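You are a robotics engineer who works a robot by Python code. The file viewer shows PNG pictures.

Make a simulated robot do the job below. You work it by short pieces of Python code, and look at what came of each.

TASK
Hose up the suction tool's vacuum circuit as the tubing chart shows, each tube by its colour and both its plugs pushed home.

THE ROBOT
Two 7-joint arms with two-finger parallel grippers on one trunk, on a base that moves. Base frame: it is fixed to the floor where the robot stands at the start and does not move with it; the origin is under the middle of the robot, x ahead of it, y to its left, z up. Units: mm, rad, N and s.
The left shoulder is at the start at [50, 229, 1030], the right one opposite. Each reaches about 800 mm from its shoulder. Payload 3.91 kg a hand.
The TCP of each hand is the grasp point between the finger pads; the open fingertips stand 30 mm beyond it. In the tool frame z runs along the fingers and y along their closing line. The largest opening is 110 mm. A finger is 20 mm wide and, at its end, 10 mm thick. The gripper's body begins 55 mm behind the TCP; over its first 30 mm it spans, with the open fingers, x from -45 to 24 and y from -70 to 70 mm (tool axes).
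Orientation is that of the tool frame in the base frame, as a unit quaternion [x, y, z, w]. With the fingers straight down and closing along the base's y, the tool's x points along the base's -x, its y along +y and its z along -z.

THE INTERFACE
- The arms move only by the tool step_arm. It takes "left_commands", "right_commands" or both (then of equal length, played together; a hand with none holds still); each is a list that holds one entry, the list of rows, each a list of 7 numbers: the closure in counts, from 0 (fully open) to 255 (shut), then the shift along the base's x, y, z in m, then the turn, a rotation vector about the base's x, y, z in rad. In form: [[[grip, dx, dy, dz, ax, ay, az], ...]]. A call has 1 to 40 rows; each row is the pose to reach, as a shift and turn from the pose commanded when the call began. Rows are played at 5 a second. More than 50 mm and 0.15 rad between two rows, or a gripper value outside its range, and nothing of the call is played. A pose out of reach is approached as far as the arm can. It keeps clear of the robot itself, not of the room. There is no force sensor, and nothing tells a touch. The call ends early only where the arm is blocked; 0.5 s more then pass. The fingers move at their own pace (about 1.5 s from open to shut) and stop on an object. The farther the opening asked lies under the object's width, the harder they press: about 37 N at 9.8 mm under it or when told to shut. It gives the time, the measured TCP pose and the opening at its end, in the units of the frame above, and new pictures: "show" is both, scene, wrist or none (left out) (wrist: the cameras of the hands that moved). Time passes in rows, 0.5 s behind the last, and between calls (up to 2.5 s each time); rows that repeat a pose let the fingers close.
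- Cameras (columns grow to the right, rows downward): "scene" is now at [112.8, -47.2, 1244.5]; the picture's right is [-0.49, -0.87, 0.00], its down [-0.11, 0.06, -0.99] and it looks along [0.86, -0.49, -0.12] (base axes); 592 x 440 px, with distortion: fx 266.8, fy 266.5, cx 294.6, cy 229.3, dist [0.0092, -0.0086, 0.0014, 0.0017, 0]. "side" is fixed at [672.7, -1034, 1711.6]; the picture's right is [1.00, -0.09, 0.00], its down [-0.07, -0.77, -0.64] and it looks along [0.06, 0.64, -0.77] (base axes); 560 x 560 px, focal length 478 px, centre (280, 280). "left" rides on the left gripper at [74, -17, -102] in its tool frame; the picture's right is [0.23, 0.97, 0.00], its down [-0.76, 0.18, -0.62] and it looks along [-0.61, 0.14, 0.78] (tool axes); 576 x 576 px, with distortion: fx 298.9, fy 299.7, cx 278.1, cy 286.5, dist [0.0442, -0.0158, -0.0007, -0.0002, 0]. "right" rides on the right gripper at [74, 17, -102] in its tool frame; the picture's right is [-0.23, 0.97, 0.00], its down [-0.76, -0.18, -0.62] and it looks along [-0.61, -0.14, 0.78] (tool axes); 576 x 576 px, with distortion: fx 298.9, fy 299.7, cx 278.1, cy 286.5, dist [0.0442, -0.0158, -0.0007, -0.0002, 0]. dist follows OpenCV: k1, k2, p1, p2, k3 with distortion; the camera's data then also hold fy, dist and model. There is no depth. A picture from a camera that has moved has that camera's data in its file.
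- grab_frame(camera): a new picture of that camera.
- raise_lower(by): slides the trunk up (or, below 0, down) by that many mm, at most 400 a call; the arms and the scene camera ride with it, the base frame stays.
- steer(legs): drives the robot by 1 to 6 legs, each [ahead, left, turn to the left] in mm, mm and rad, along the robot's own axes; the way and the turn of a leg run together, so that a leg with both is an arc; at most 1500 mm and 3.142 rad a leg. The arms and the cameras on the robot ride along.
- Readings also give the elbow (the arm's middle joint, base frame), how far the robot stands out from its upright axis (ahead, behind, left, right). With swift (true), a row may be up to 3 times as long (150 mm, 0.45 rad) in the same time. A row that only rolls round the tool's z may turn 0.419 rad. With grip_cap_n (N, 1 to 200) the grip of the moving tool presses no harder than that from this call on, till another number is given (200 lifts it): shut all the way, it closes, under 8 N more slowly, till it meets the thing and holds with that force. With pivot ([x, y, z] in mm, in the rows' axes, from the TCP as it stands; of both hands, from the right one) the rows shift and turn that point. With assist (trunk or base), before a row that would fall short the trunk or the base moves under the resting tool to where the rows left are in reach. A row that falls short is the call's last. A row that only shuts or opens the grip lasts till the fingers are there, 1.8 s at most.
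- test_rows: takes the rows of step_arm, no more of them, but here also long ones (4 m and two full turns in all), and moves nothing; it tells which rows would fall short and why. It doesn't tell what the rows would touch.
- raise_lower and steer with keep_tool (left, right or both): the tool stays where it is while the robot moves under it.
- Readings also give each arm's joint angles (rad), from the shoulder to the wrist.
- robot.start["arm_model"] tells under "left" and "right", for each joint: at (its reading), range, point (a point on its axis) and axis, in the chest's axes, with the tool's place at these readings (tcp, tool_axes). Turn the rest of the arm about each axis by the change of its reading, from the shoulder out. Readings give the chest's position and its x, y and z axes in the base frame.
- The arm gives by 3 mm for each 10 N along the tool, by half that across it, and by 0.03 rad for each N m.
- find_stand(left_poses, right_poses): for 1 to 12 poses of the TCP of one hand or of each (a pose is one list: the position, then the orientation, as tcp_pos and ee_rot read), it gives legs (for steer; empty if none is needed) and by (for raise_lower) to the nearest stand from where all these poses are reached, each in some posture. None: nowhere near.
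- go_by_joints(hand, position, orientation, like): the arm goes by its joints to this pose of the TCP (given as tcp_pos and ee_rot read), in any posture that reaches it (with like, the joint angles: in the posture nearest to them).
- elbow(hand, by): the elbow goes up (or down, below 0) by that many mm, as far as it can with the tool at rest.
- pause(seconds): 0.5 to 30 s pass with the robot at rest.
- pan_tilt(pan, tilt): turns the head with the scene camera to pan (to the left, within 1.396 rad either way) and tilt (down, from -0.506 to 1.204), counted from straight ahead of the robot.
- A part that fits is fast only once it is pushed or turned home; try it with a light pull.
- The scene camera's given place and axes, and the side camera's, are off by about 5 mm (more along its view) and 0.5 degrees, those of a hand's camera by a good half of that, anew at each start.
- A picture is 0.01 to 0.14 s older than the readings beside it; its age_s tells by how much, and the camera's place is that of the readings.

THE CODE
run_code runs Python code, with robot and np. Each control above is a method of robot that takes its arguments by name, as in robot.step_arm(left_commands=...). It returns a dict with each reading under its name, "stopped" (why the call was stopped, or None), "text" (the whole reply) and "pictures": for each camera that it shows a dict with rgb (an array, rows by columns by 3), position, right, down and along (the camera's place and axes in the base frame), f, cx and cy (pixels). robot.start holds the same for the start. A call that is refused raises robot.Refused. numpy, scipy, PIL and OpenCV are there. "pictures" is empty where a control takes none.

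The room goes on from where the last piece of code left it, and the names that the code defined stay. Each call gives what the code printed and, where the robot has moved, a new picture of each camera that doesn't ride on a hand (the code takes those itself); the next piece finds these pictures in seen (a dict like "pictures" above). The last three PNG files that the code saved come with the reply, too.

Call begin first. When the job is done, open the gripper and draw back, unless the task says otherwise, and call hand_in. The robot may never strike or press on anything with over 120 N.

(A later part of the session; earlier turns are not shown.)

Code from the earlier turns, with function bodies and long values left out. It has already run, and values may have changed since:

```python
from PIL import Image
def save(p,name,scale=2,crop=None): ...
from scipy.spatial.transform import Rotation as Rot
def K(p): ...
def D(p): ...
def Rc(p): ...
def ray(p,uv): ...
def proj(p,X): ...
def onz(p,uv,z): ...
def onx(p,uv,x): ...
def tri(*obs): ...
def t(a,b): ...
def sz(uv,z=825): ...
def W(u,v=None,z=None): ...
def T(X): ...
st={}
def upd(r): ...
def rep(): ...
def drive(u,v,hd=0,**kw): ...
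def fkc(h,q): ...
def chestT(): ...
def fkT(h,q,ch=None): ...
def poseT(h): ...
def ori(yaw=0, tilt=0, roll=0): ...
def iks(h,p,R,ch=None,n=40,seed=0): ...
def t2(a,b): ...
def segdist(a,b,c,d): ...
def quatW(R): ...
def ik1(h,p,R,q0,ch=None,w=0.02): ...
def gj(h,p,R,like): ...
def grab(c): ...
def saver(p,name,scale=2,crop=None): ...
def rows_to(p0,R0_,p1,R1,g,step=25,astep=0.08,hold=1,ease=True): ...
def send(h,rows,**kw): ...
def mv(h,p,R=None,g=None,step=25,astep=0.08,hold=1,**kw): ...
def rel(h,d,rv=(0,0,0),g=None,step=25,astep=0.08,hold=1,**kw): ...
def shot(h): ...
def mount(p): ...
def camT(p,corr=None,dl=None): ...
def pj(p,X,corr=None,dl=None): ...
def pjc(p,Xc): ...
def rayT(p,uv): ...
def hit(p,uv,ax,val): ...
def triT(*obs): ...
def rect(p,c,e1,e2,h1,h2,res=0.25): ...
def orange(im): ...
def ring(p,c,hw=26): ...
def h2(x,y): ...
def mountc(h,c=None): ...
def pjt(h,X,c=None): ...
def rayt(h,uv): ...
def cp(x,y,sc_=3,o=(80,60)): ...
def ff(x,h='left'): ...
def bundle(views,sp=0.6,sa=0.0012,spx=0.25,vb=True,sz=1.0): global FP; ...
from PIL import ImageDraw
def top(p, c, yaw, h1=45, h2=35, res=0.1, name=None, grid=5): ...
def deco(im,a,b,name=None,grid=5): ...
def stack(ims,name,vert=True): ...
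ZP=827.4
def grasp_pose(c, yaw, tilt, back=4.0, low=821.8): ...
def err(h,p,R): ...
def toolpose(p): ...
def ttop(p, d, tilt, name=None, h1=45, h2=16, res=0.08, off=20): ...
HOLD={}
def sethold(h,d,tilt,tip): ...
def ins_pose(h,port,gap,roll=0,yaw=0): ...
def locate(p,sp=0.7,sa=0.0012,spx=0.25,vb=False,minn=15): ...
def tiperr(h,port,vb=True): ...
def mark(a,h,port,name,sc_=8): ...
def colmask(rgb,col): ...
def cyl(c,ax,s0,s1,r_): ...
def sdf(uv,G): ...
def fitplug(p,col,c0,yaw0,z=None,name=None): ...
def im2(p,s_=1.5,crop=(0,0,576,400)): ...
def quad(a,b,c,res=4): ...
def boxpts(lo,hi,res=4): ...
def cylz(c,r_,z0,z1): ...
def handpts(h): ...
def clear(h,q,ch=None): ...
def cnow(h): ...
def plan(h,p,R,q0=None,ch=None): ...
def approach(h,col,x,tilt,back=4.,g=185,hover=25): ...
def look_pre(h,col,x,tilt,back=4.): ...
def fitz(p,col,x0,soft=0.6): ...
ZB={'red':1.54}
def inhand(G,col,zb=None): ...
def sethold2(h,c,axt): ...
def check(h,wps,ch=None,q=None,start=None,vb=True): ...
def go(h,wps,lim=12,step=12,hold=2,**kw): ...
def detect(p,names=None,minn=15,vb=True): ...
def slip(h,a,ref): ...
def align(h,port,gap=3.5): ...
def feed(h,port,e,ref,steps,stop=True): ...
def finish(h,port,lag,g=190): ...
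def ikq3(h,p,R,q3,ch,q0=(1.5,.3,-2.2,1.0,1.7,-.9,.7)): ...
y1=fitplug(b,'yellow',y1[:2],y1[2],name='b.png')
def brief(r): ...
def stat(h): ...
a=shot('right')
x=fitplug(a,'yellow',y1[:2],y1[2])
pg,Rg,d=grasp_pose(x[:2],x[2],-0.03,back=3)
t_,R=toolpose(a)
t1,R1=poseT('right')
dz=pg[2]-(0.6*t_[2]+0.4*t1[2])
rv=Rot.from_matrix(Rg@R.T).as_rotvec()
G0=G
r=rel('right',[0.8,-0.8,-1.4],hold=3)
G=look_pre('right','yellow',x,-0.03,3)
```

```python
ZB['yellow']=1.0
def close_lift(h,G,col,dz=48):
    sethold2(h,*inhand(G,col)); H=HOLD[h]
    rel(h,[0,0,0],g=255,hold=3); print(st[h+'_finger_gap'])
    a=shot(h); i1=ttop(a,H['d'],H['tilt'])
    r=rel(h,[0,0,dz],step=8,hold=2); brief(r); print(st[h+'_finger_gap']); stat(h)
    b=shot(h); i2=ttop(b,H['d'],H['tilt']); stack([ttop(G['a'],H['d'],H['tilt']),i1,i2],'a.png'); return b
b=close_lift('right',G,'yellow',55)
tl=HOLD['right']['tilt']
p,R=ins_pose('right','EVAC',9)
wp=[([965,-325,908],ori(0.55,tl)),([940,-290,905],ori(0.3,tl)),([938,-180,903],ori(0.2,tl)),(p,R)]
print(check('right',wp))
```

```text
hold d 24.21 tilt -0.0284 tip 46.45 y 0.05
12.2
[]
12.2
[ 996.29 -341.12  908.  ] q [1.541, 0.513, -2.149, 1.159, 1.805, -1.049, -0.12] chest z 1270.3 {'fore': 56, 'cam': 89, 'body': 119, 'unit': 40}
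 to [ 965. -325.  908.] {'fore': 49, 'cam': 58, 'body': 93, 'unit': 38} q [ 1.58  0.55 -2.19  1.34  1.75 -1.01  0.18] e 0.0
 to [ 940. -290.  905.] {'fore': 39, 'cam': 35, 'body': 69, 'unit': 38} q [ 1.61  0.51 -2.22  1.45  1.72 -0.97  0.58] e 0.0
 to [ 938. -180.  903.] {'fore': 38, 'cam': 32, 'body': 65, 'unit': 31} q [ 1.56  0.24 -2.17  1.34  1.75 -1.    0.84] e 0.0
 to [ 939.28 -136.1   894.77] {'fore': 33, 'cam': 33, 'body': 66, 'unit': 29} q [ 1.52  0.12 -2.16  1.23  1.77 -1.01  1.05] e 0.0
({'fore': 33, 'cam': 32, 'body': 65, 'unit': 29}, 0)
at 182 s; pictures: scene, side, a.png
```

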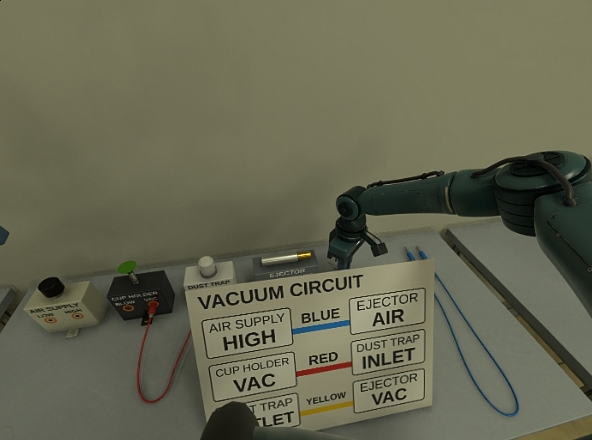

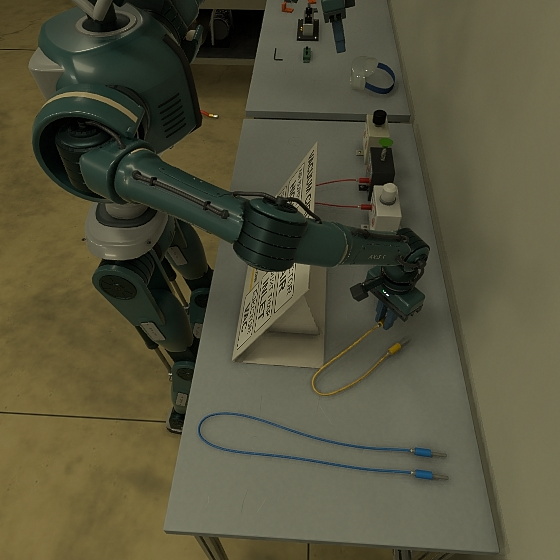

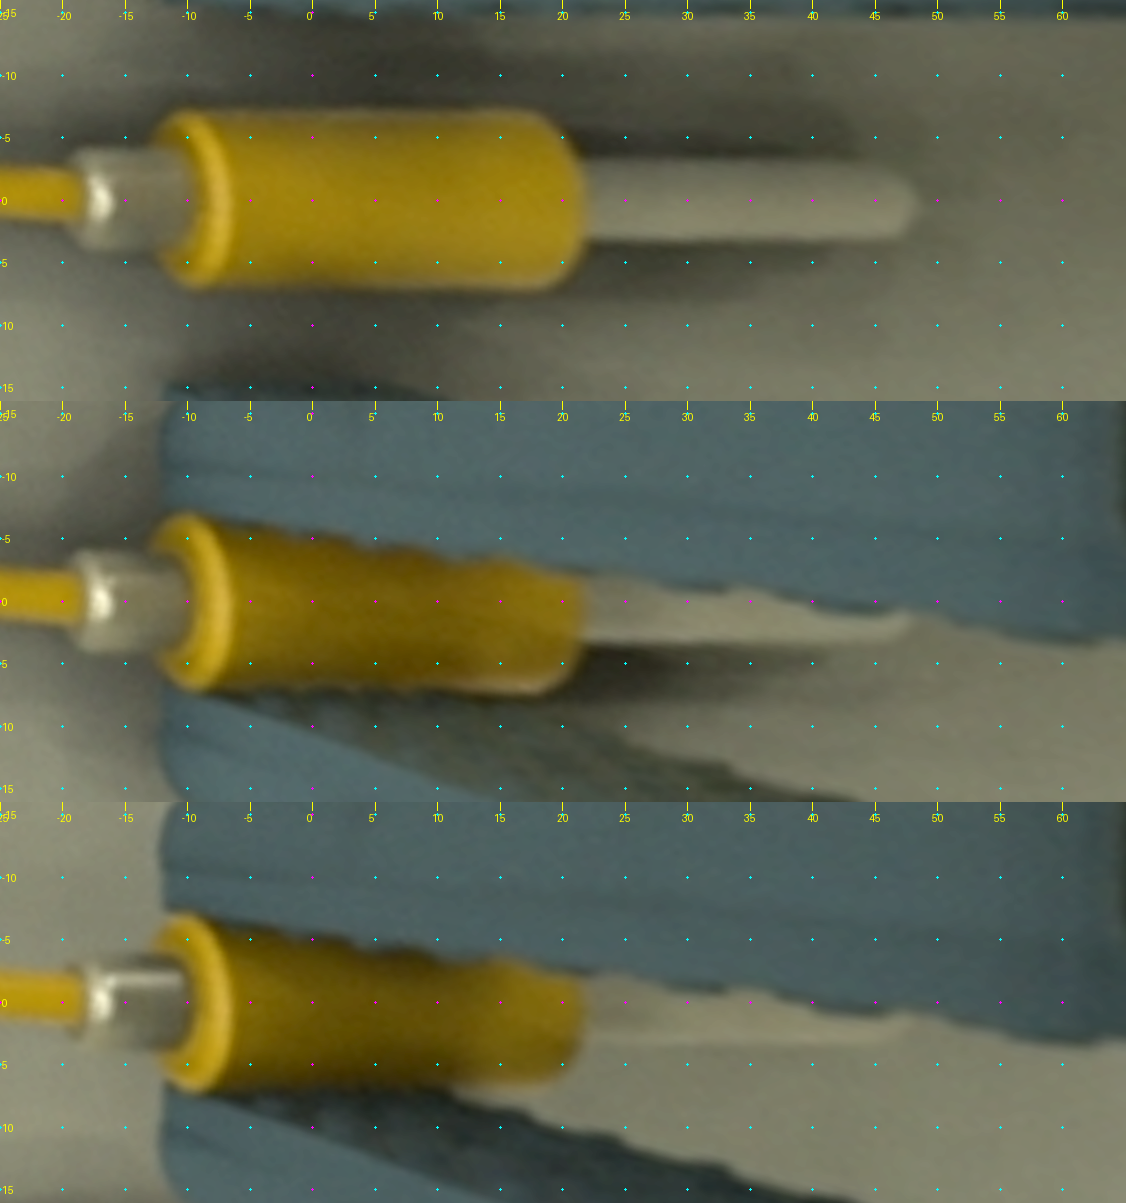

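```python
def legs(h,wp,step=10,lim=12):
    for i,w in enumerate(wp):
        if not go(h,[w],lim=lim,step=step,hold=2 if i==len(wp)-1 else 0): return False
        c=cnow(h)
        if min(c['fore'],c['cam'])<lim: print('too near'); return False
    return True
if legs('right',wp):
    e,ax,a=tiperr('right','EVAC'); mark(a,'right','EVAC','a.png'); save(a,'b.png',2)
```

```text
path {'fore': 49, 'cam': 58, 'body': 93, 'unit': 38} 0
now {'fore': 44, 'cam': 58, 'body': 94, 'unit': 39} [1.546, 0.565, -2.122, 1.332, 1.709, -1.051, 0.175]
path {'fore': 36, 'cam': 35, 'body': 69, 'unit': 38} 0
now {'fore': 37, 'cam': 34, 'body': 68, 'unit': 41} [1.6, 0.531, -2.18, 1.466, 1.686, -1.007, 0.59]
path {'fore': 36, 'cam': 32, 'body': 65, 'unit': 32} 0
now {'fore': 36, 'cam': 34, 'body': 67, 'unit': 30} [1.539, 0.271, -2.122, 1.34, 1.703, -1.037, 0.836]
path {'fore': 31, 'cam': 33, 'body': 67, 'unit': 29} 0
now {'fore': 31, 'cam': 37, 'body': 70, 'unit': 28} [1.496, 0.147, -2.093, 1.229, 1.712, -1.056, 1.065]
rings ['OUTLET', 'AIR'] dl [ 1.22  0.08 -0.28] [ 0.61 -0.23 -0.4 ] res 0.09739912200149092
tip-port [-6.75 -1.07  0.31] axis mrad [-4.23  3.9 ] by reading [-6.49 -0.71  0.54]
at 189 s; pictures: scene, side, a.png, b.png
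```

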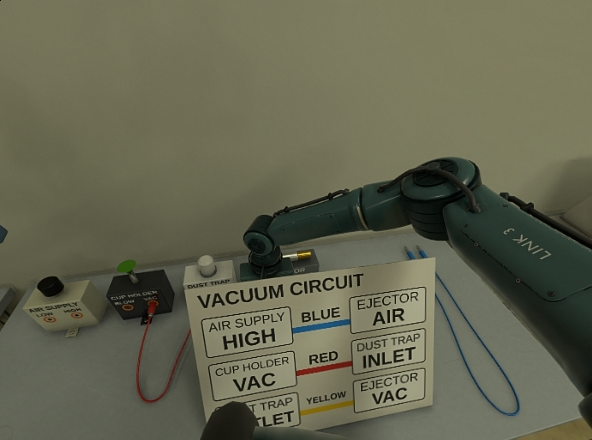

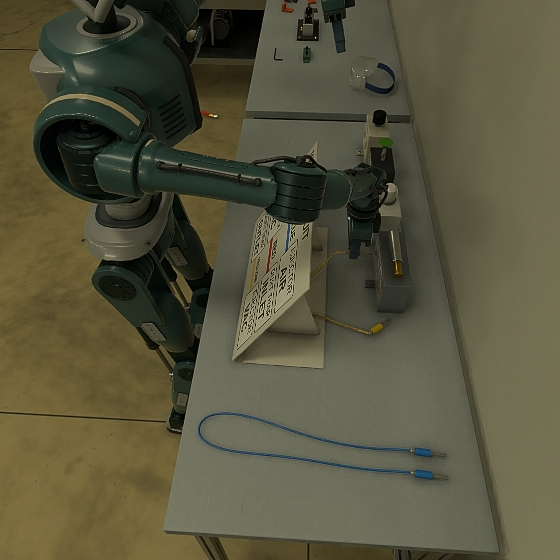

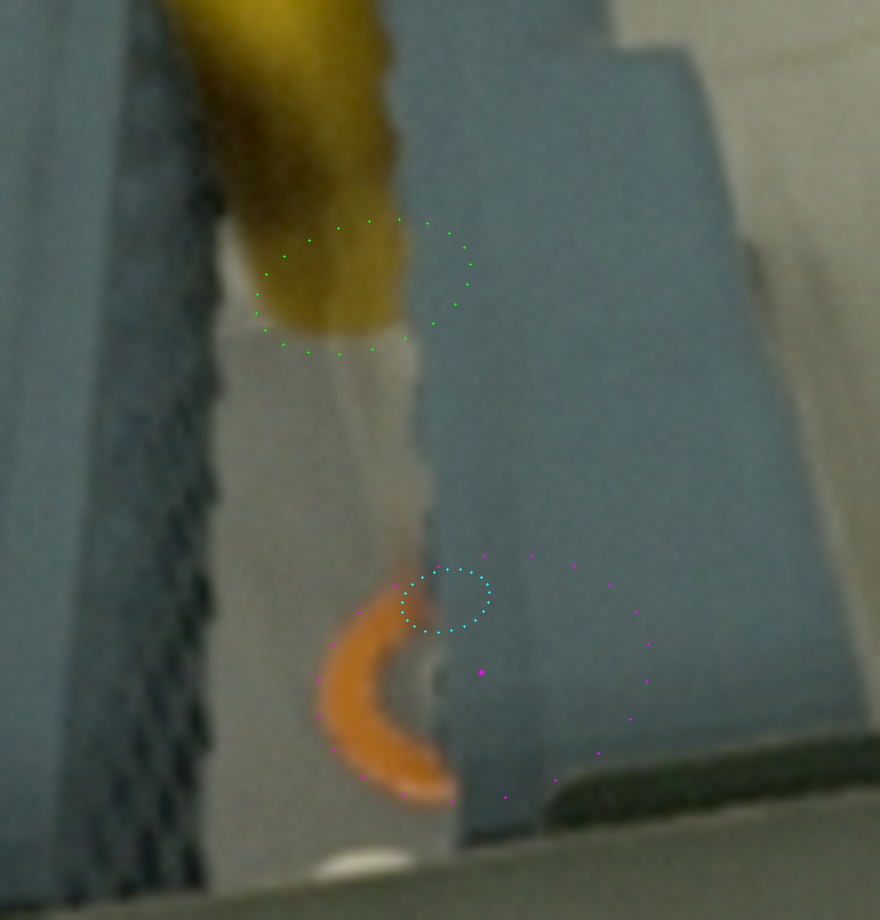

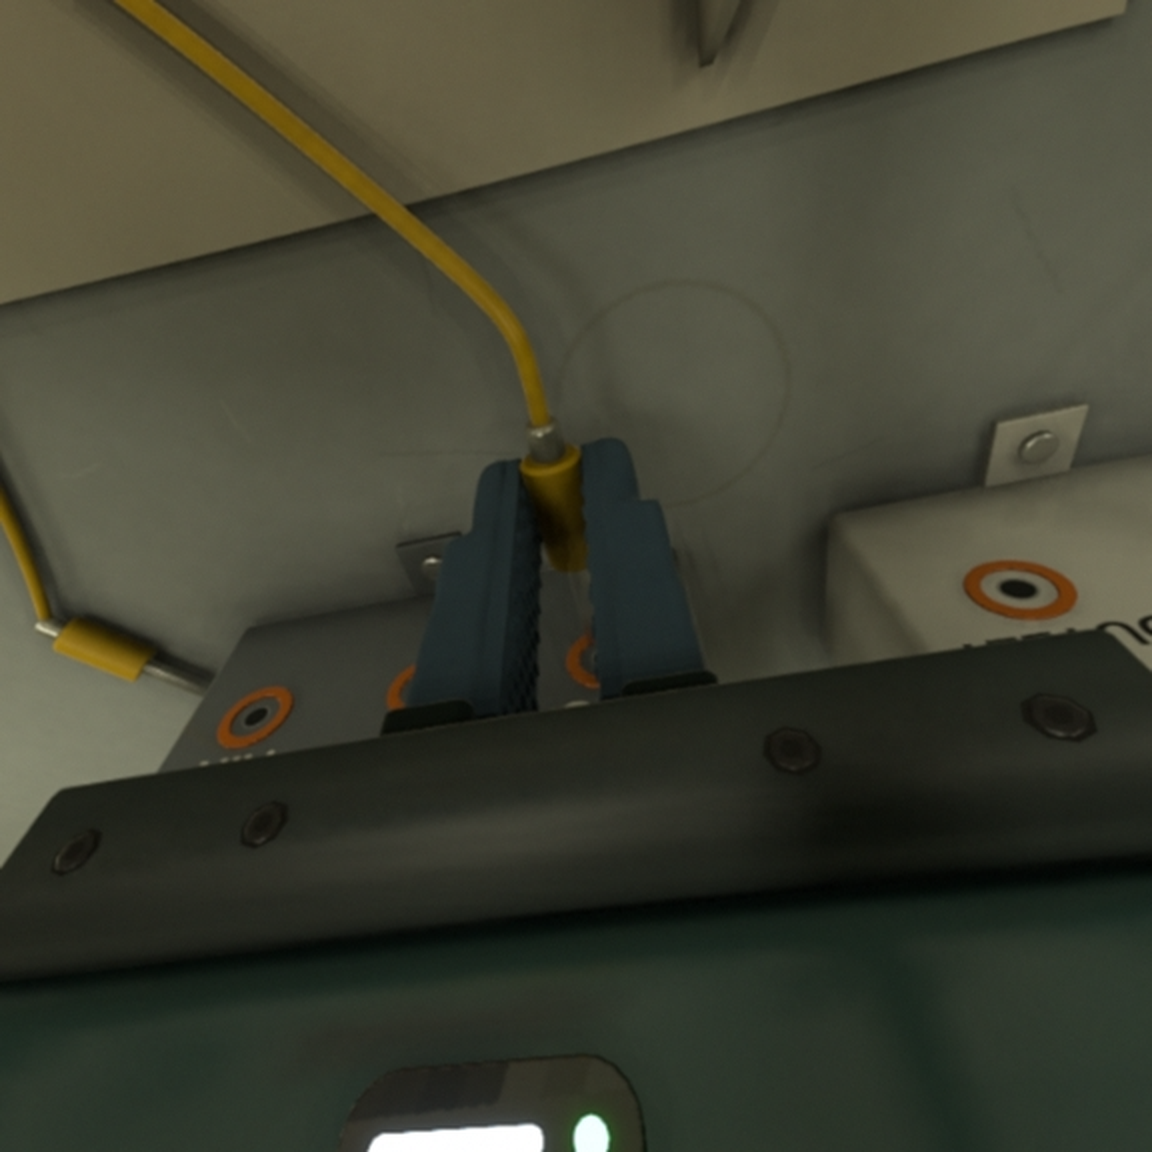

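```python
e,ref=align('right','EVAC')
e,a=feed('right','EVAC',e,ref,[7,4])
```

```text
align [-6.76 -1.08  0.32] ['OUTLET', 'AIR']
align [-5.08  0.22  0.16] ['OUTLET', 'AIR']
align [-4.05 -0.1   0.06] ['OUTLET', 'AIR']
cmd 7 tip [ 2.96 -0.67  0.27] moved 7.01 axis [-4.2   2.68] slip px [0. 0.] ['OUTLET', 'AIR'] {'fore': 34, 'cam': 45, 'body': 79, 'unit': 21}
cmd 4 tip [ 6.92 -0.43  0.12] moved 3.96 axis [-3.28  2.68] slip px [0.2 0. ] ['OUTLET', 'AIR'] {'fore': 35, 'cam': 49, 'body': 83, 'unit': 18}
at 194 s; pictures: scene, side, a.png
```

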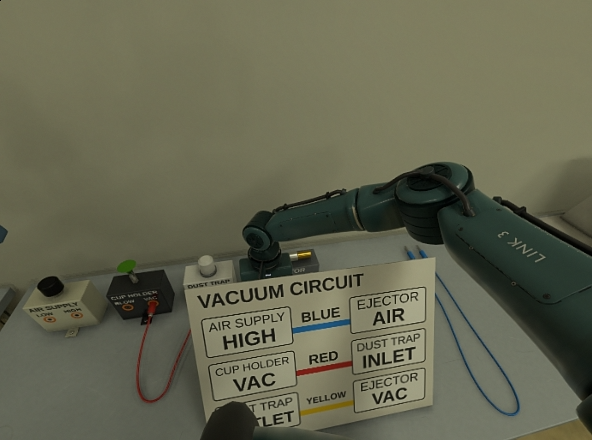

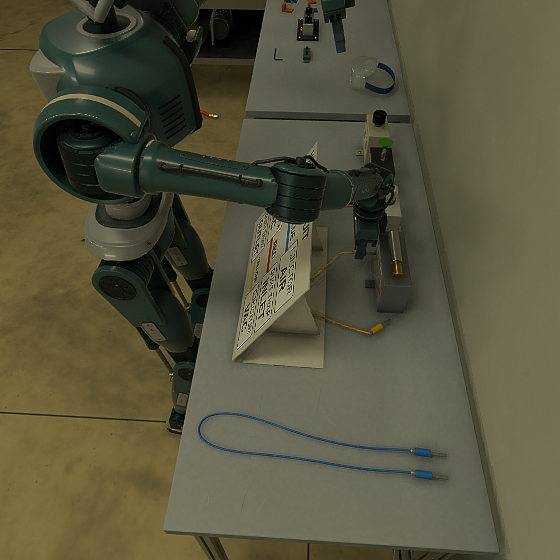

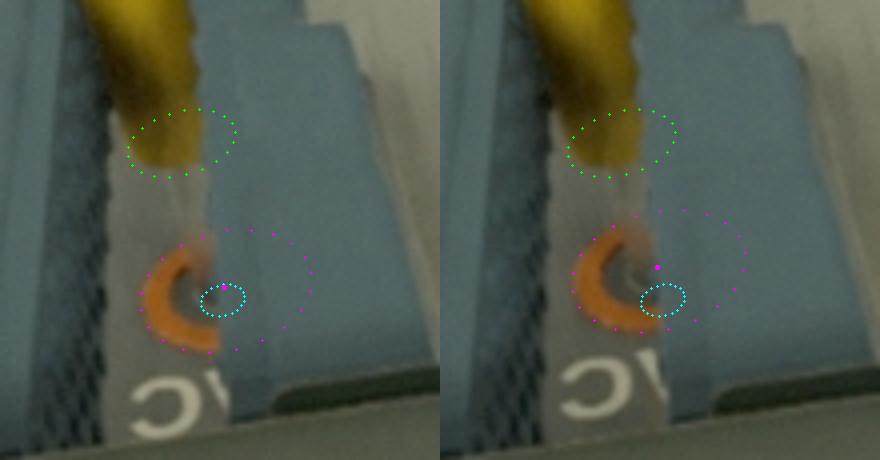

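```python
e_start=e[0]; e,a=feed('right','EVAC',e,ref,[7,7,6,4,2,2,2,2,2])
```

```text
cmd 7 tip [12.11  0.04 -0.04] moved 5.2 axis [-9.43 -0.99] slip px [0. 0.] ['OUTLET', 'EXH', 'AIR'] {'fore': 36, 'cam': 54, 'body': 88, 'unit': 16}
cmd 7 tip [18.28 -0.04 -0.02] moved 6.17 axis [-8.84 -3.96] slip px [0. 0.] ['OUTLET', 'EXH', 'AIR'] {'fore': 37, 'cam': 58, 'body': 93, 'unit': 14}
cmd 6 tip [23.2   0.03 -0.06] moved 4.92 axis [-6.8  -5.42] slip px [0.2 0. ] ['OUTLET', 'EXH', 'AIR'] {'fore': 38, 'cam': 63, 'body': 99, 'unit': 13}
cmd 4 tip [26.48 -0.01 -0.15] moved 3.28 axis [-5.64 -9.57] slip px [0.2 0. ] ['OUTLET', 'EXH', 'AIR'] {'fore': 39, 'cam': 66, 'body': 102, 'unit': 9}
cmd 2 tip [28.32 -0.03 -0.06] moved 1.84 axis [-5.28 -6.25] slip px [0.2 0. ] ['OUTLET', 'EXH', 'AIR'] {'fore': 39, 'cam': 68, 'body': 104, 'unit': 7}
cmd 2 tip [30.23 -0.06 -0.1 ] moved 1.91 axis [-5.22 -8.15] slip px [0.2 0. ] ['OUTLET', 'EXH', 'AIR'] {'fore': 39, 'cam': 70, 'body': 106, 'unit': 5}
cmd 2 tip [30.26 -0.   -0.18] moved 0.03 axis [ -4.1  -12.15] slip px [0.2 0. ] ['OUTLET', 'EXH', 'AIR'] {'fore': 39, 'cam': 70, 'body': 106, 'unit': 5}
at 203 s; pictures: scene, side, a.png
```

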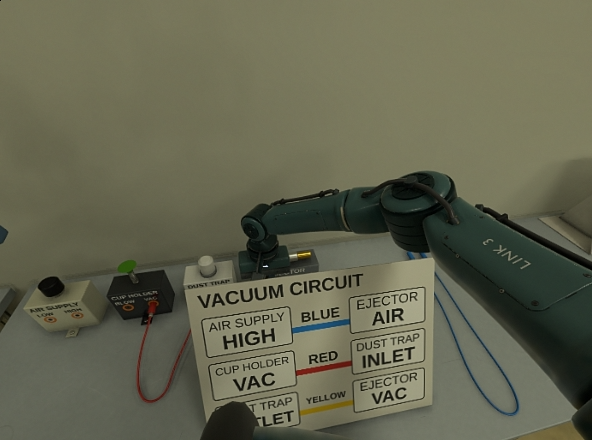

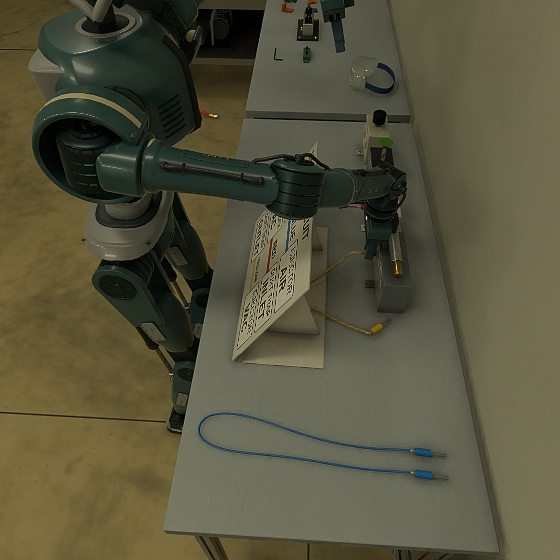

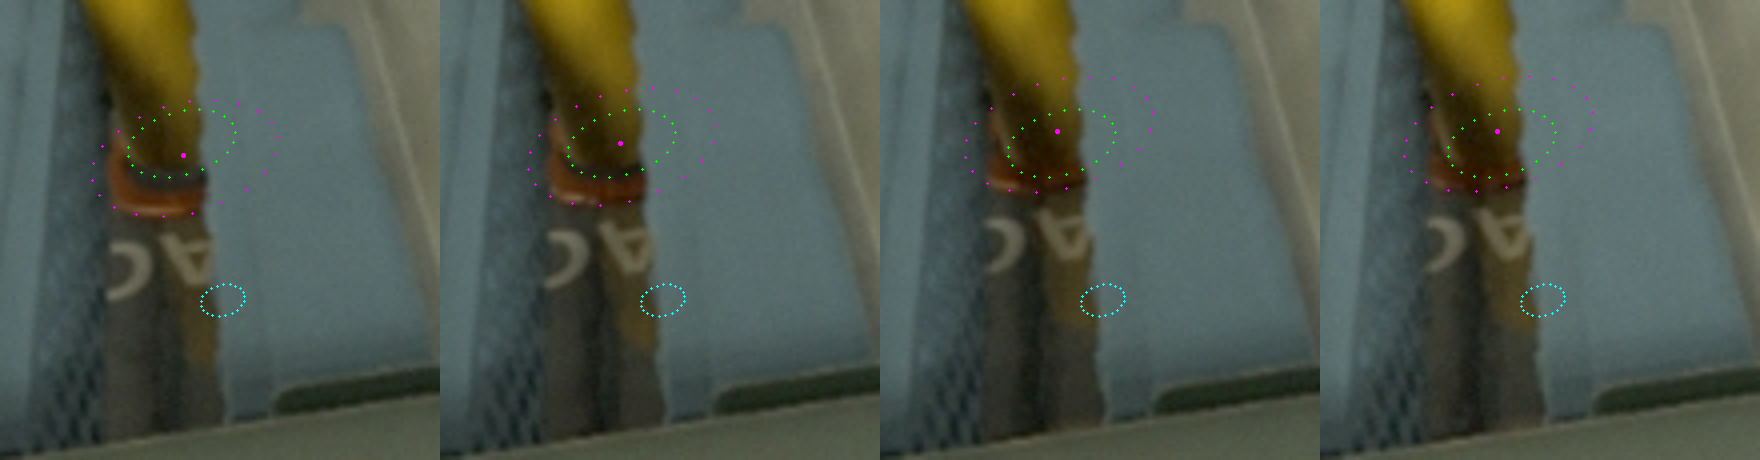

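```python
a=finish('right','EVAC',6.7)
t_,R=poseT('right')
ok=legs('right',[(t_+[-8,0,40],R),([962,-240,938],ori(0.3,0)),([965,-345,930],ori(0.72,0.0))])
b=shot('right'); locate(b,vb=True); save(b,'b.png',2)
```

```text
push [30.26 -0.   -0.21]
pull [30.26 -0.    0.02]
open [30.1  -1.2   0.17] 28.4
path {'fore': 48, 'cam': 43, 'body': 91, 'unit': 9} 0
now {'fore': 66, 'cam': 41, 'body': 90, 'unit': 16} [1.545, 0.136, -2.042, 1.15, 1.775, -1.141, 0.974]
path {'fore': 65, 'cam': 35, 'body': 82, 'unit': 16} 0
now {'fore': 64, 'cam': 36, 'body': 81, 'unit': 16} [1.599, 0.429, -2.084, 1.395, 1.691, -1.084, 0.634]
path {'fore': 55, 'cam': 37, 'body': 82, 'unit': 15} 0
now {'fore': 57, 'cam': 52, 'body': 87, 'unit': 60} [1.588, 0.649, -2.1, 1.391, 1.684, -1.068, -0.009]
rings ['AIR'] dl [0.17 0.7  0.72] [ 0.55 -0.25  0.1 ] res 0.06719880022188818
at 213 s; pictures: scene, side, a.png, b.png
```

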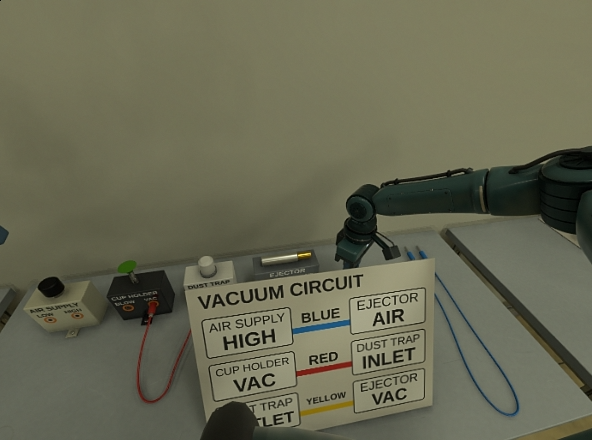

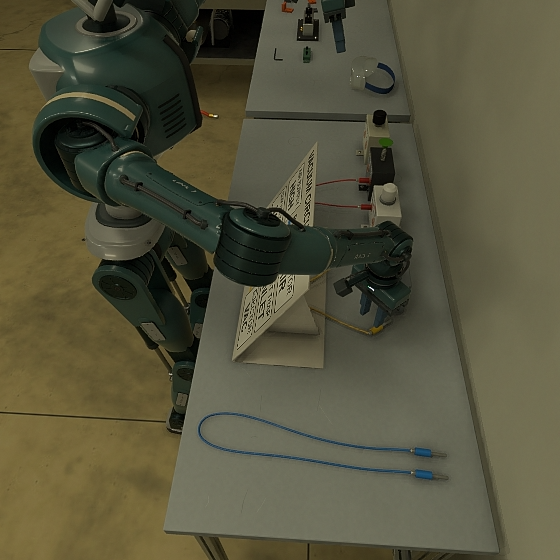

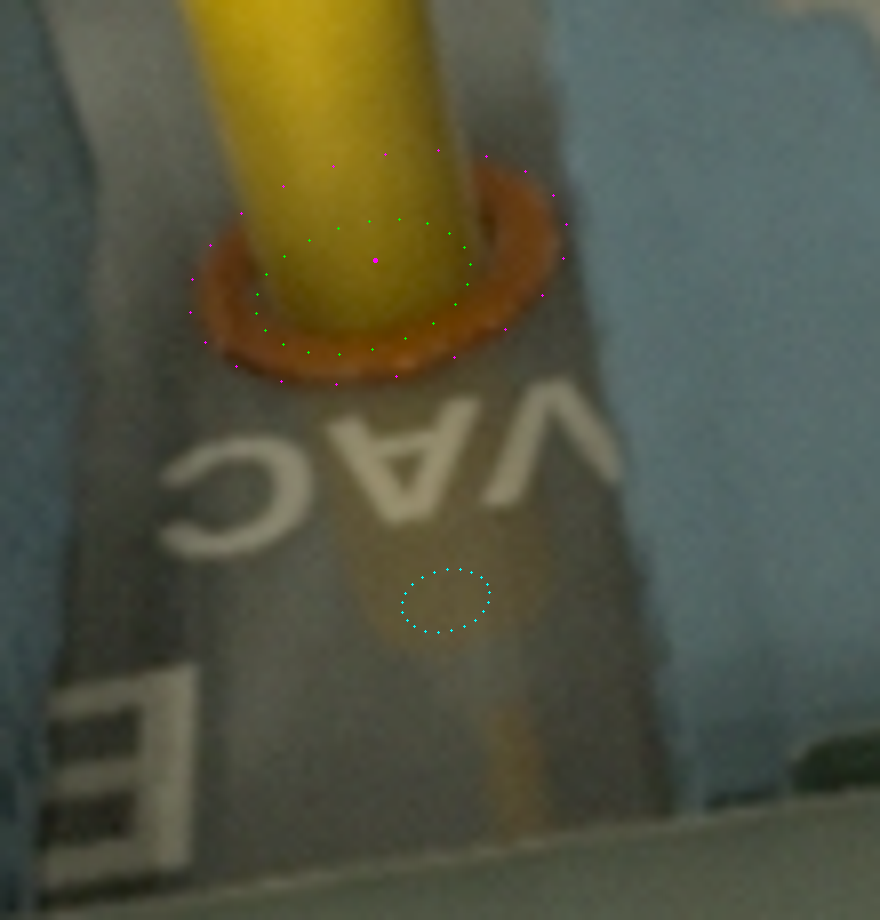

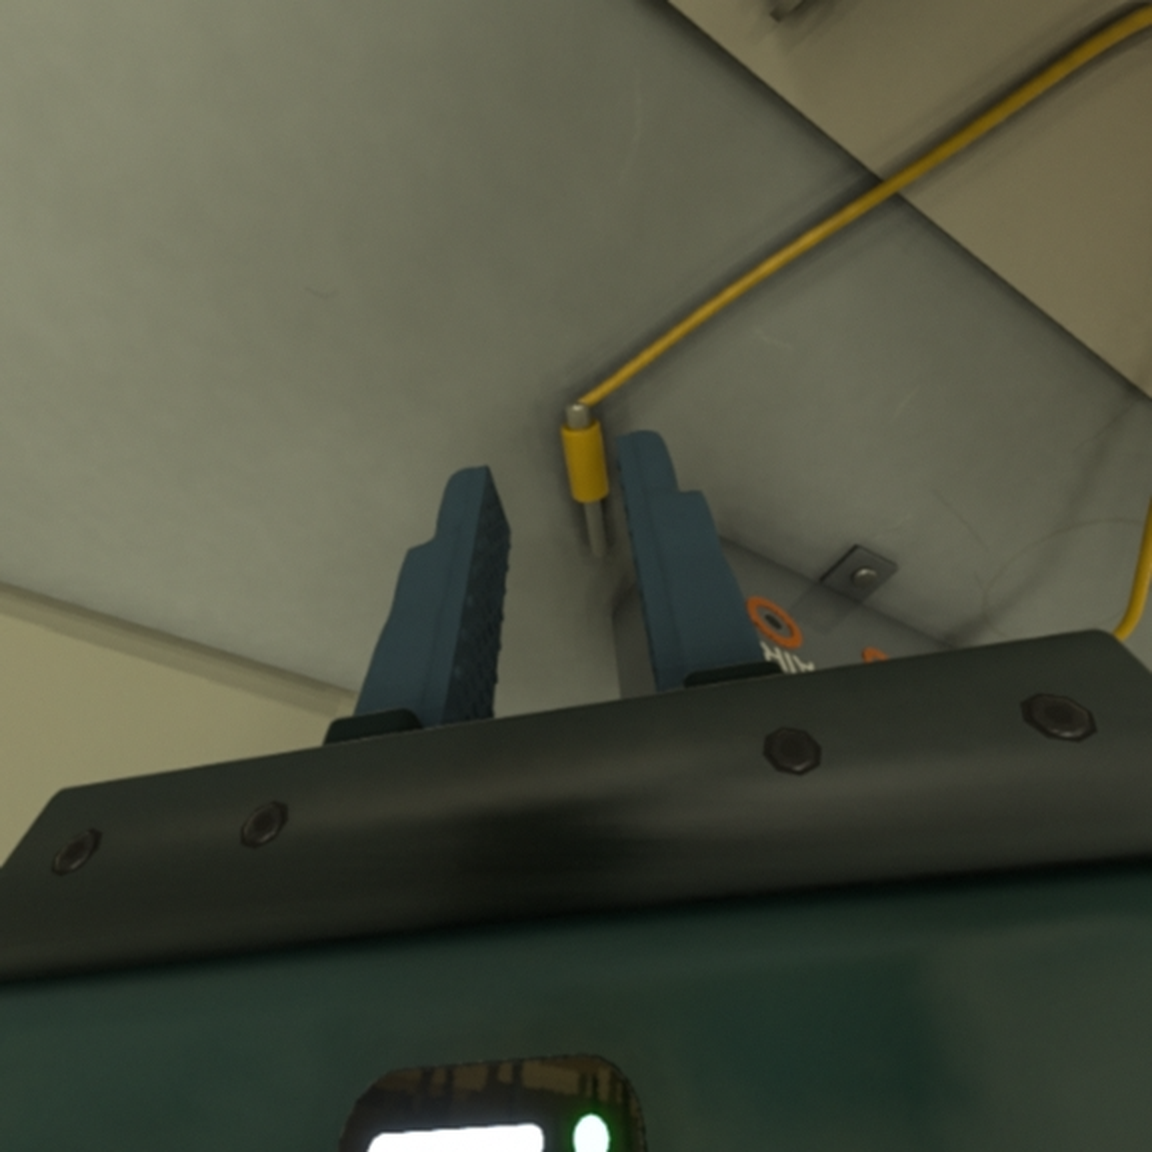

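```python
c=hit(b,h2(584,462),2,ZP); t_=hit(b,h2(598,552),2,ZP); y2=fitplug(b,'yellow',c,np.arctan2(*(t_-c)[1::-1]),name='a.png'); print(y2,round(y2[2],3))
ch=chestT()
for tilt in(0.0,0.04,0.08,0.12):
    p,R,d=grasp_pose(y2[:2],y2[2],tilt,4); q,e=ikq3('right',p,R,-2.1,ch); print('tilt',tilt,'pick',clear('right',q,ch))
    sethold('right',d,tilt,47)
    for vb,roll in((-100,0),(0,0),(60,0),(60,-.25),(150,-.25)):
        c2=(np.array([446,vb,1275.]),np.eye(3)); o_=[]
        for gap in(7,-30.3):
            p,R=ins_pose('right','OUTLET',gap,roll); q,e=ikq3('right',p,R,-2.08,c2); o_.append((list(clear('right',q,c2).values()),round(q[3],2)))
        print('    ',vb,roll,o_)
```

```text
[ 989.3  -323.3     0.65] 0.654
tilt 0.0 pick {'fore': 12, 'cam': 67, 'body': 102, 'unit': 3}
     -100 0 [([18, 32, 63, 18], np.float64(0.88)), ([19, 64, 97, 2], np.float64(0.55))]
     0 0 [([25, 32, 63, 18], np.float64(1.22)), ([37, 64, 97, 2], np.float64(1.0))]
     60 0 [([25, 32, 63, 18], np.float64(1.34)), ([39, 64, 97, 2], np.float64(1.13))]
     60 -0.25 [([20, 37, 66, 18], np.float64(1.22)), ([32, 68, 99, 1], np.float64(1.0))]
     150 -0.25 [([18, 37, 66, 18], np.float64(1.38)), ([33, 68, 99, 1], np.float64(1.17))]
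tilt 0.04 pick {'fore': 11, 'cam': 63, 'body': 99, 'unit': 6}
     -100 0 [([16, 29, 58, 22], np.float64(0.94)), ([21, 62, 91, 4], np.float64(0.65))]
     0 0 [([22, 29, 58, 22], np.float64(1.27)), ([36, 62, 91, 4], np.float64(1.05))]
     60 0 [([21, 29, 58, 22], np.float64(1.38)), ([37, 62, 91, 4], np.float64(1.19))]
     60 -0.25 [([16, 34, 60, 21], np.float64(1.27)), ([30, 65, 93, 1], np.float64(1.06))]
     150 -0.25 [([14, 34, 60, 21], np.float64(1.42)), ([30, 65, 93, 1], np.float64(1.22))]
tilt 0.08 pick {'fore': 8, 'cam': 59, 'body': 96, 'unit': 9}
     -100 0 [([13, 27, 52, 26], np.float64(0.99)), ([22, 59, 85, 6], np.float64(0.73))]
     0 0 [([17, 27, 52, 26], np.float64(1.31)), ([33, 59, 85, 6], np.float64(1.11))]
     60 0 [([16, 27, 52, 26], np.float64(1.43)), ([33, 59, 85, 6], np.float64(1.23))]
     60 -0.25 [([12, 31, 55, 25], np.float64(1.31)), ([28, 63, 87, 1], np.float64(1.11))]
     150 -0.25 [([9, 31, 55, 25], np.float64(1.46)), ([27, 63, 87, 1], np.float64(1.27))]
tilt 0.12 pick {'fore': 5, 'cam': 55, 'body': 93, 'unit': 12}
     -100 0 [([9, 24, 47, 30], np.float64(1.04)), ([20, 57, 79, 7], np.float64(0.8))]
     0 0 [([12, 24, 47, 30], np.float64(1.35)), ([30, 57, 79, 7], np.float64(1.16))]
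     60 0 [([10, 24, 47, 30], np.float64(1.46)), ([30, 57, 79, 7], np.float64(1.28))]
     60 -0.25 [([7, 29, 49, 29], np.float64(1.35)), ([25, 60, 82, 2], np.float64(1.16))]
     150 -0.25 [([4, 29, 49, 29], np.float64(1.5)), ([23, 60, 82, 2], np.float64(1.32))]
at 213 s; pictures: a.png
```

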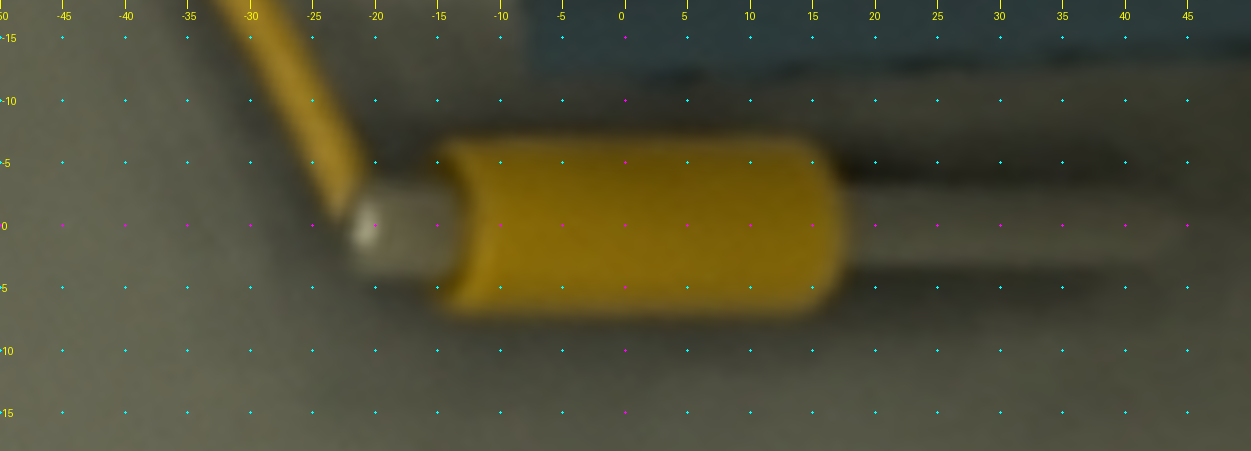

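```python
wpL=[([865,150,1125],ori(-1.57,1.2))]
print(check('left',wpL))
ok=go('left',wpL,step=20,hold=3,astep=0.1)
lv=shot('left'); save(lv,'a.png',2)
r=upd(robot.pan_tilt(pan=0.65,tilt=0.65)); hd=r['pictures']['scene']; hd['tcp'],hd['R']=poseT('left')
uv=pj(hd,hd['tcp']-60*hd['R'][:,2])[0]; print(uv); x0,y0=int(uv[0])-90,int(uv[1])-75
I=Image.fromarray(np.clip(np.asarray(hd['rgb'])*1.8,0,255).astype(np.uint8)).crop((x0,y0,x0+180,y0+150)).resize((1260,1050),Image.BICUBIC); d_=ImageDraw.Draw(I)
for X,col in[((x,y,z),c_) for c_,xs,ys,zs in(((255,0,255),(-46,),(-30,30),(-68,-118)),((0,255,255),(-24,24),(-66,),(-55,-102)),((255,255,0),(-10,10),(-14,14),(30,))) for x in xs for y in ys for z in zs]:
    q=pj(hd,hd['tcp']+hd['R']@np.array(X))[0]; x,y=(q[0]-x0+.5)*7,(q[1]-y0+.5)*7; d_.ellipse([x-3,y-3,x+3,y+3],fill=col)
I.save('b.png')
```

```text
to [ 865.  150. 1125.] {'fore': 299, 'cam': 270, 'body': 126, 'unit': 170} q [ 1.5   1.33 -1.72  1.74  2.78 -1.11 -1.64] e 0.0
({'fore': 299, 'cam': 270, 'body': 126, 'unit': 170}, 0)
path {'fore': 299, 'cam': 270, 'body': 126, 'unit': 170} 0
now {'fore': 299, 'cam': 270, 'body': 126, 'unit': 172} [1.459, 1.332, -1.681, 1.737, 2.763, -1.114, -1.634]
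[290.47 222.28]
at 220 s; pictures: scene, side, a.png, b.png
```

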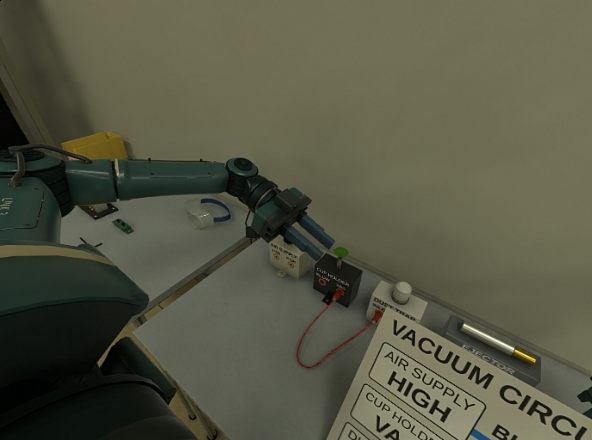

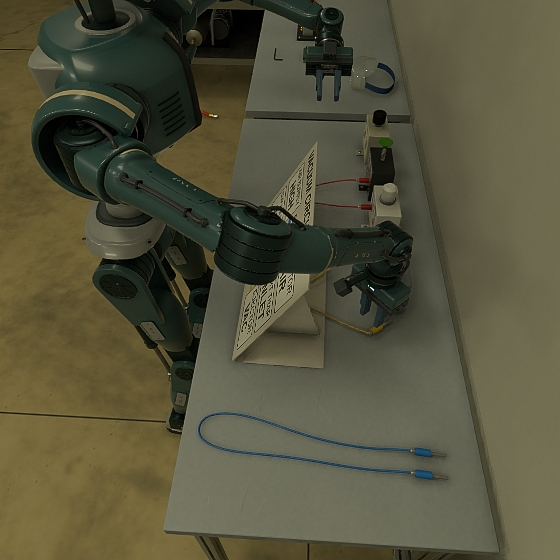

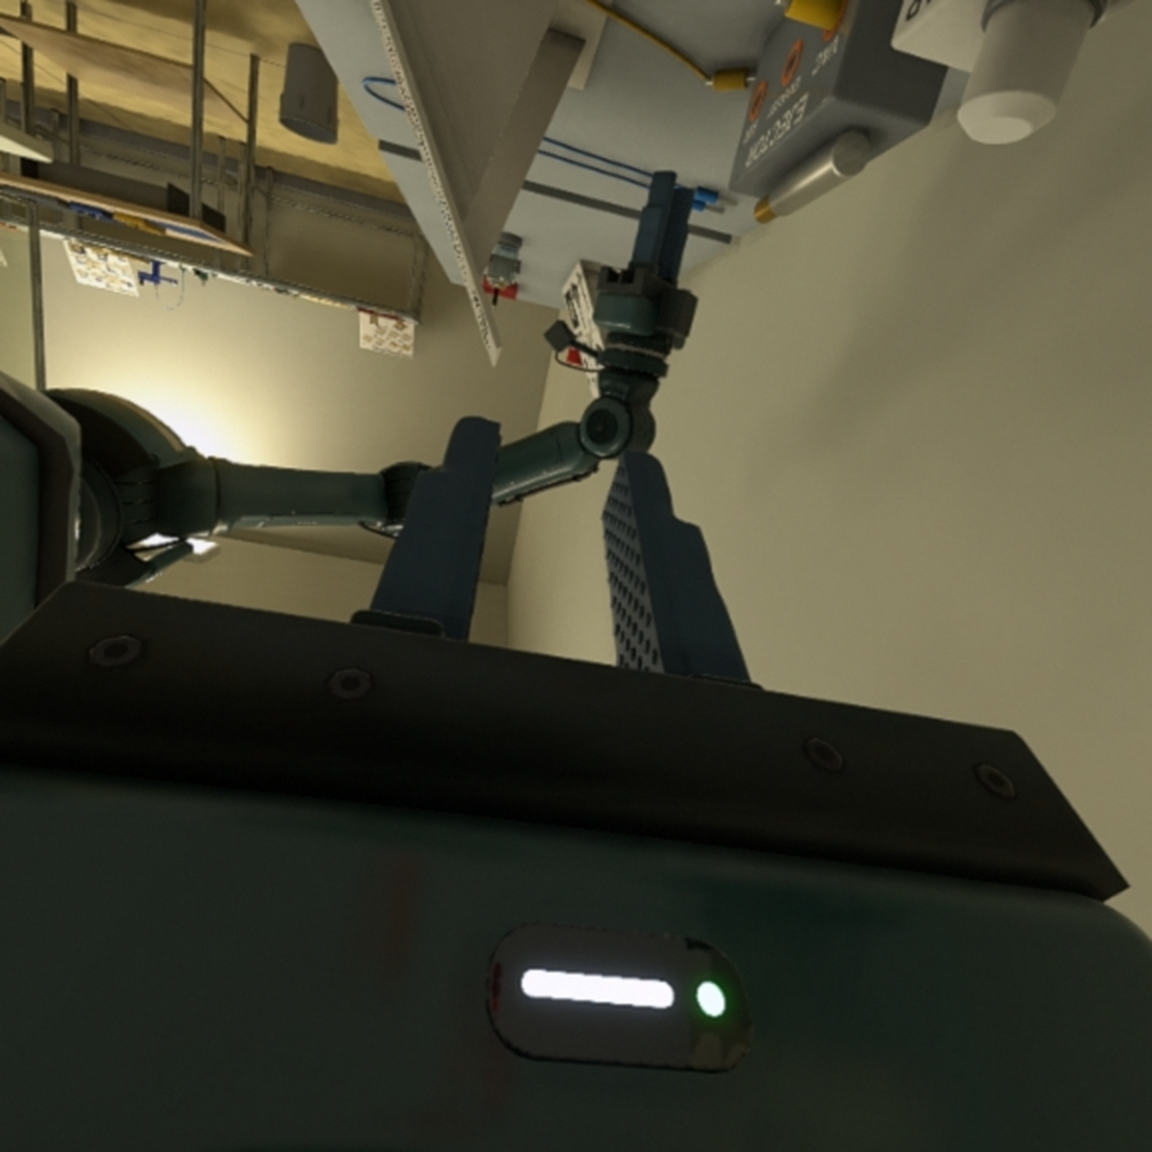

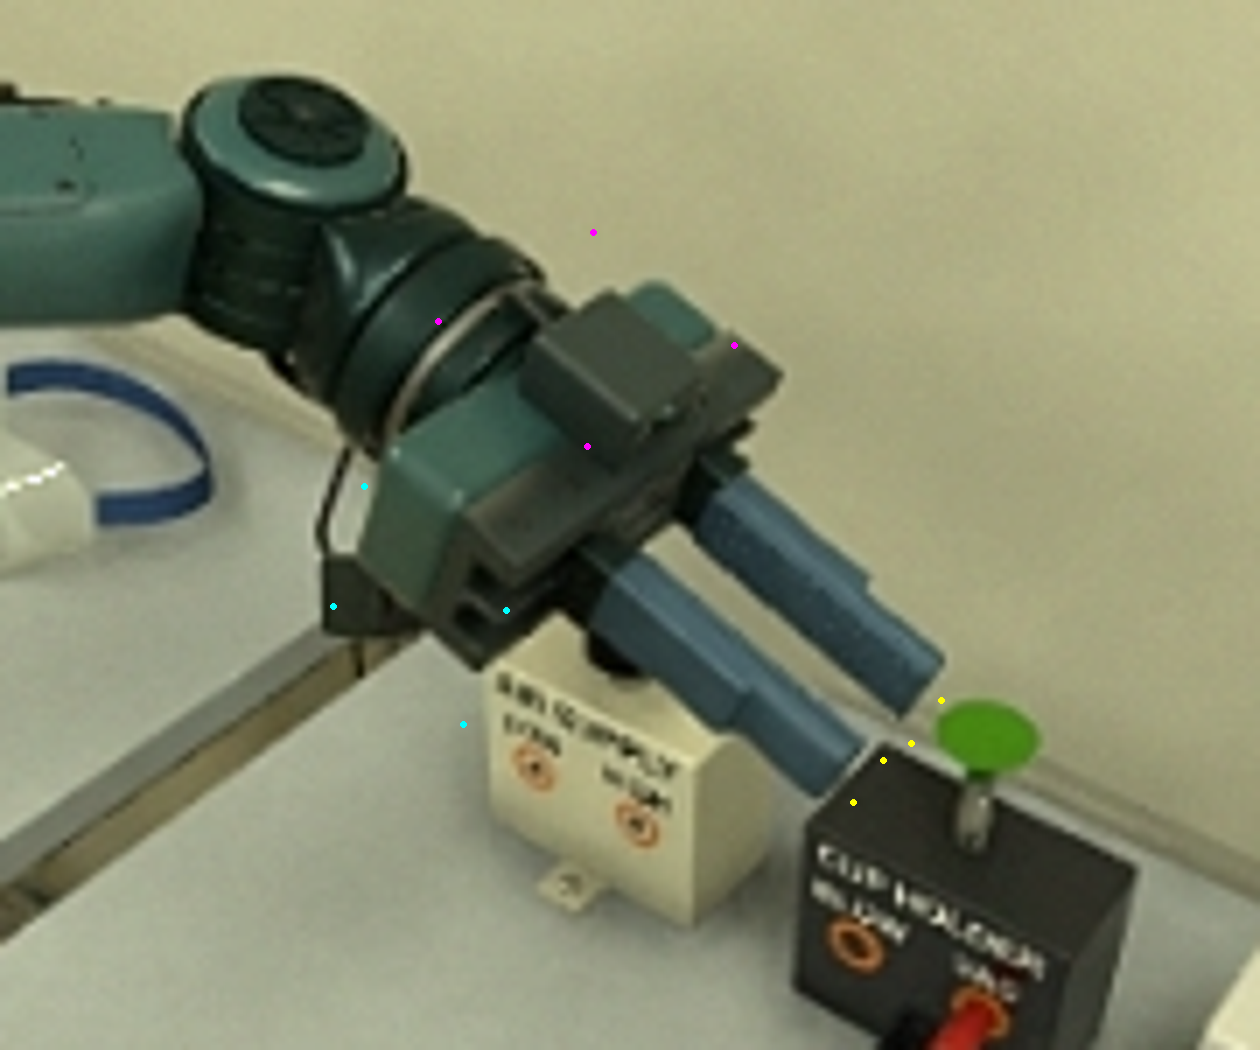

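```python
def handpts(h):
    o,R=mountc(h); cb=boxpts((-15,-15,-30),(15,15,0),5)@R+o
    br=np.array([[82-t*50,np.sign(o[1])*18*(1-t*.5),-125-t*12] for t in np.linspace(0,1,10)])
    body=np.vstack([boxpts((-24,-63,-102),(24,63,-55),6),boxpts((-45,-19,-106),(-24,19,-63),5),boxpts((-10,-32,-55),(10,32,0),5),boxpts((-10,-26,0),(10,26,30),5),cylz((0,0),41,-160,-102)])
    return np.vstack([cb,br]),body
HP={h:handpts(h) for h in('left','right')}
upd(robot.pan_tilt(pan=-0.1,tilt=0.7))
pg,Rg,d=grasp_pose(y2[:2],y2[2],0.04,4); print(plan('right',pg,Rg))
r=upd(robot.elbow(hand='right',by=10)); stat('right')
G=approach('right','yellow',y2,0.04,4.); stat('right')
print(fitz(G['a'],'yellow',G['x']))
ttop(G['a'],G['d'],0.04,'a.png'); lv=shot('left'); saver(lv,'b.png',4,(150,0,450,280))
```

```text
(array([ 1.39,  0.5 , -2.09,  1.14,  1.69, -0.92, -0.01]), np.float64(0.0), {'fore': 10, 'cam': 63, 'body': 99, 'unit': 12})
[ 966.68 -345.93  930.5 ] q [1.611, 0.63, -2.154, 1.386, 1.717, -1.033, -0.012] chest z 1272.1 {'fore': 59, 'cam': 52, 'body': 88, 'unit': 61}
no rings
plug [ 987.89 -323.39    0.66] corr [  0.67   0.91 -25.59] [-1.3  -5.27  2.66] {'fore': 31, 'cam': 70, 'body': 104, 'unit': 27}
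no rings
in tool: centre [-3.59 -0.53 24.5 ] axis [-999.14    5.32   41.02] | to go [ 0.09 -0.76  0.43] reading z err 0.44 rings 0
[ 984.64 -325.36  852.6 ] q [1.415, 0.492, -2.138, 1.145, 1.719, -0.892, -0.012] chest z 1272.9 {'fore': 13, 'cam': 61, 'body': 99, 'unit': 11}
[ 989.17 -322.75    0.66  827.14]
at 225 s; pictures: scene, side, a.png, b.png
```

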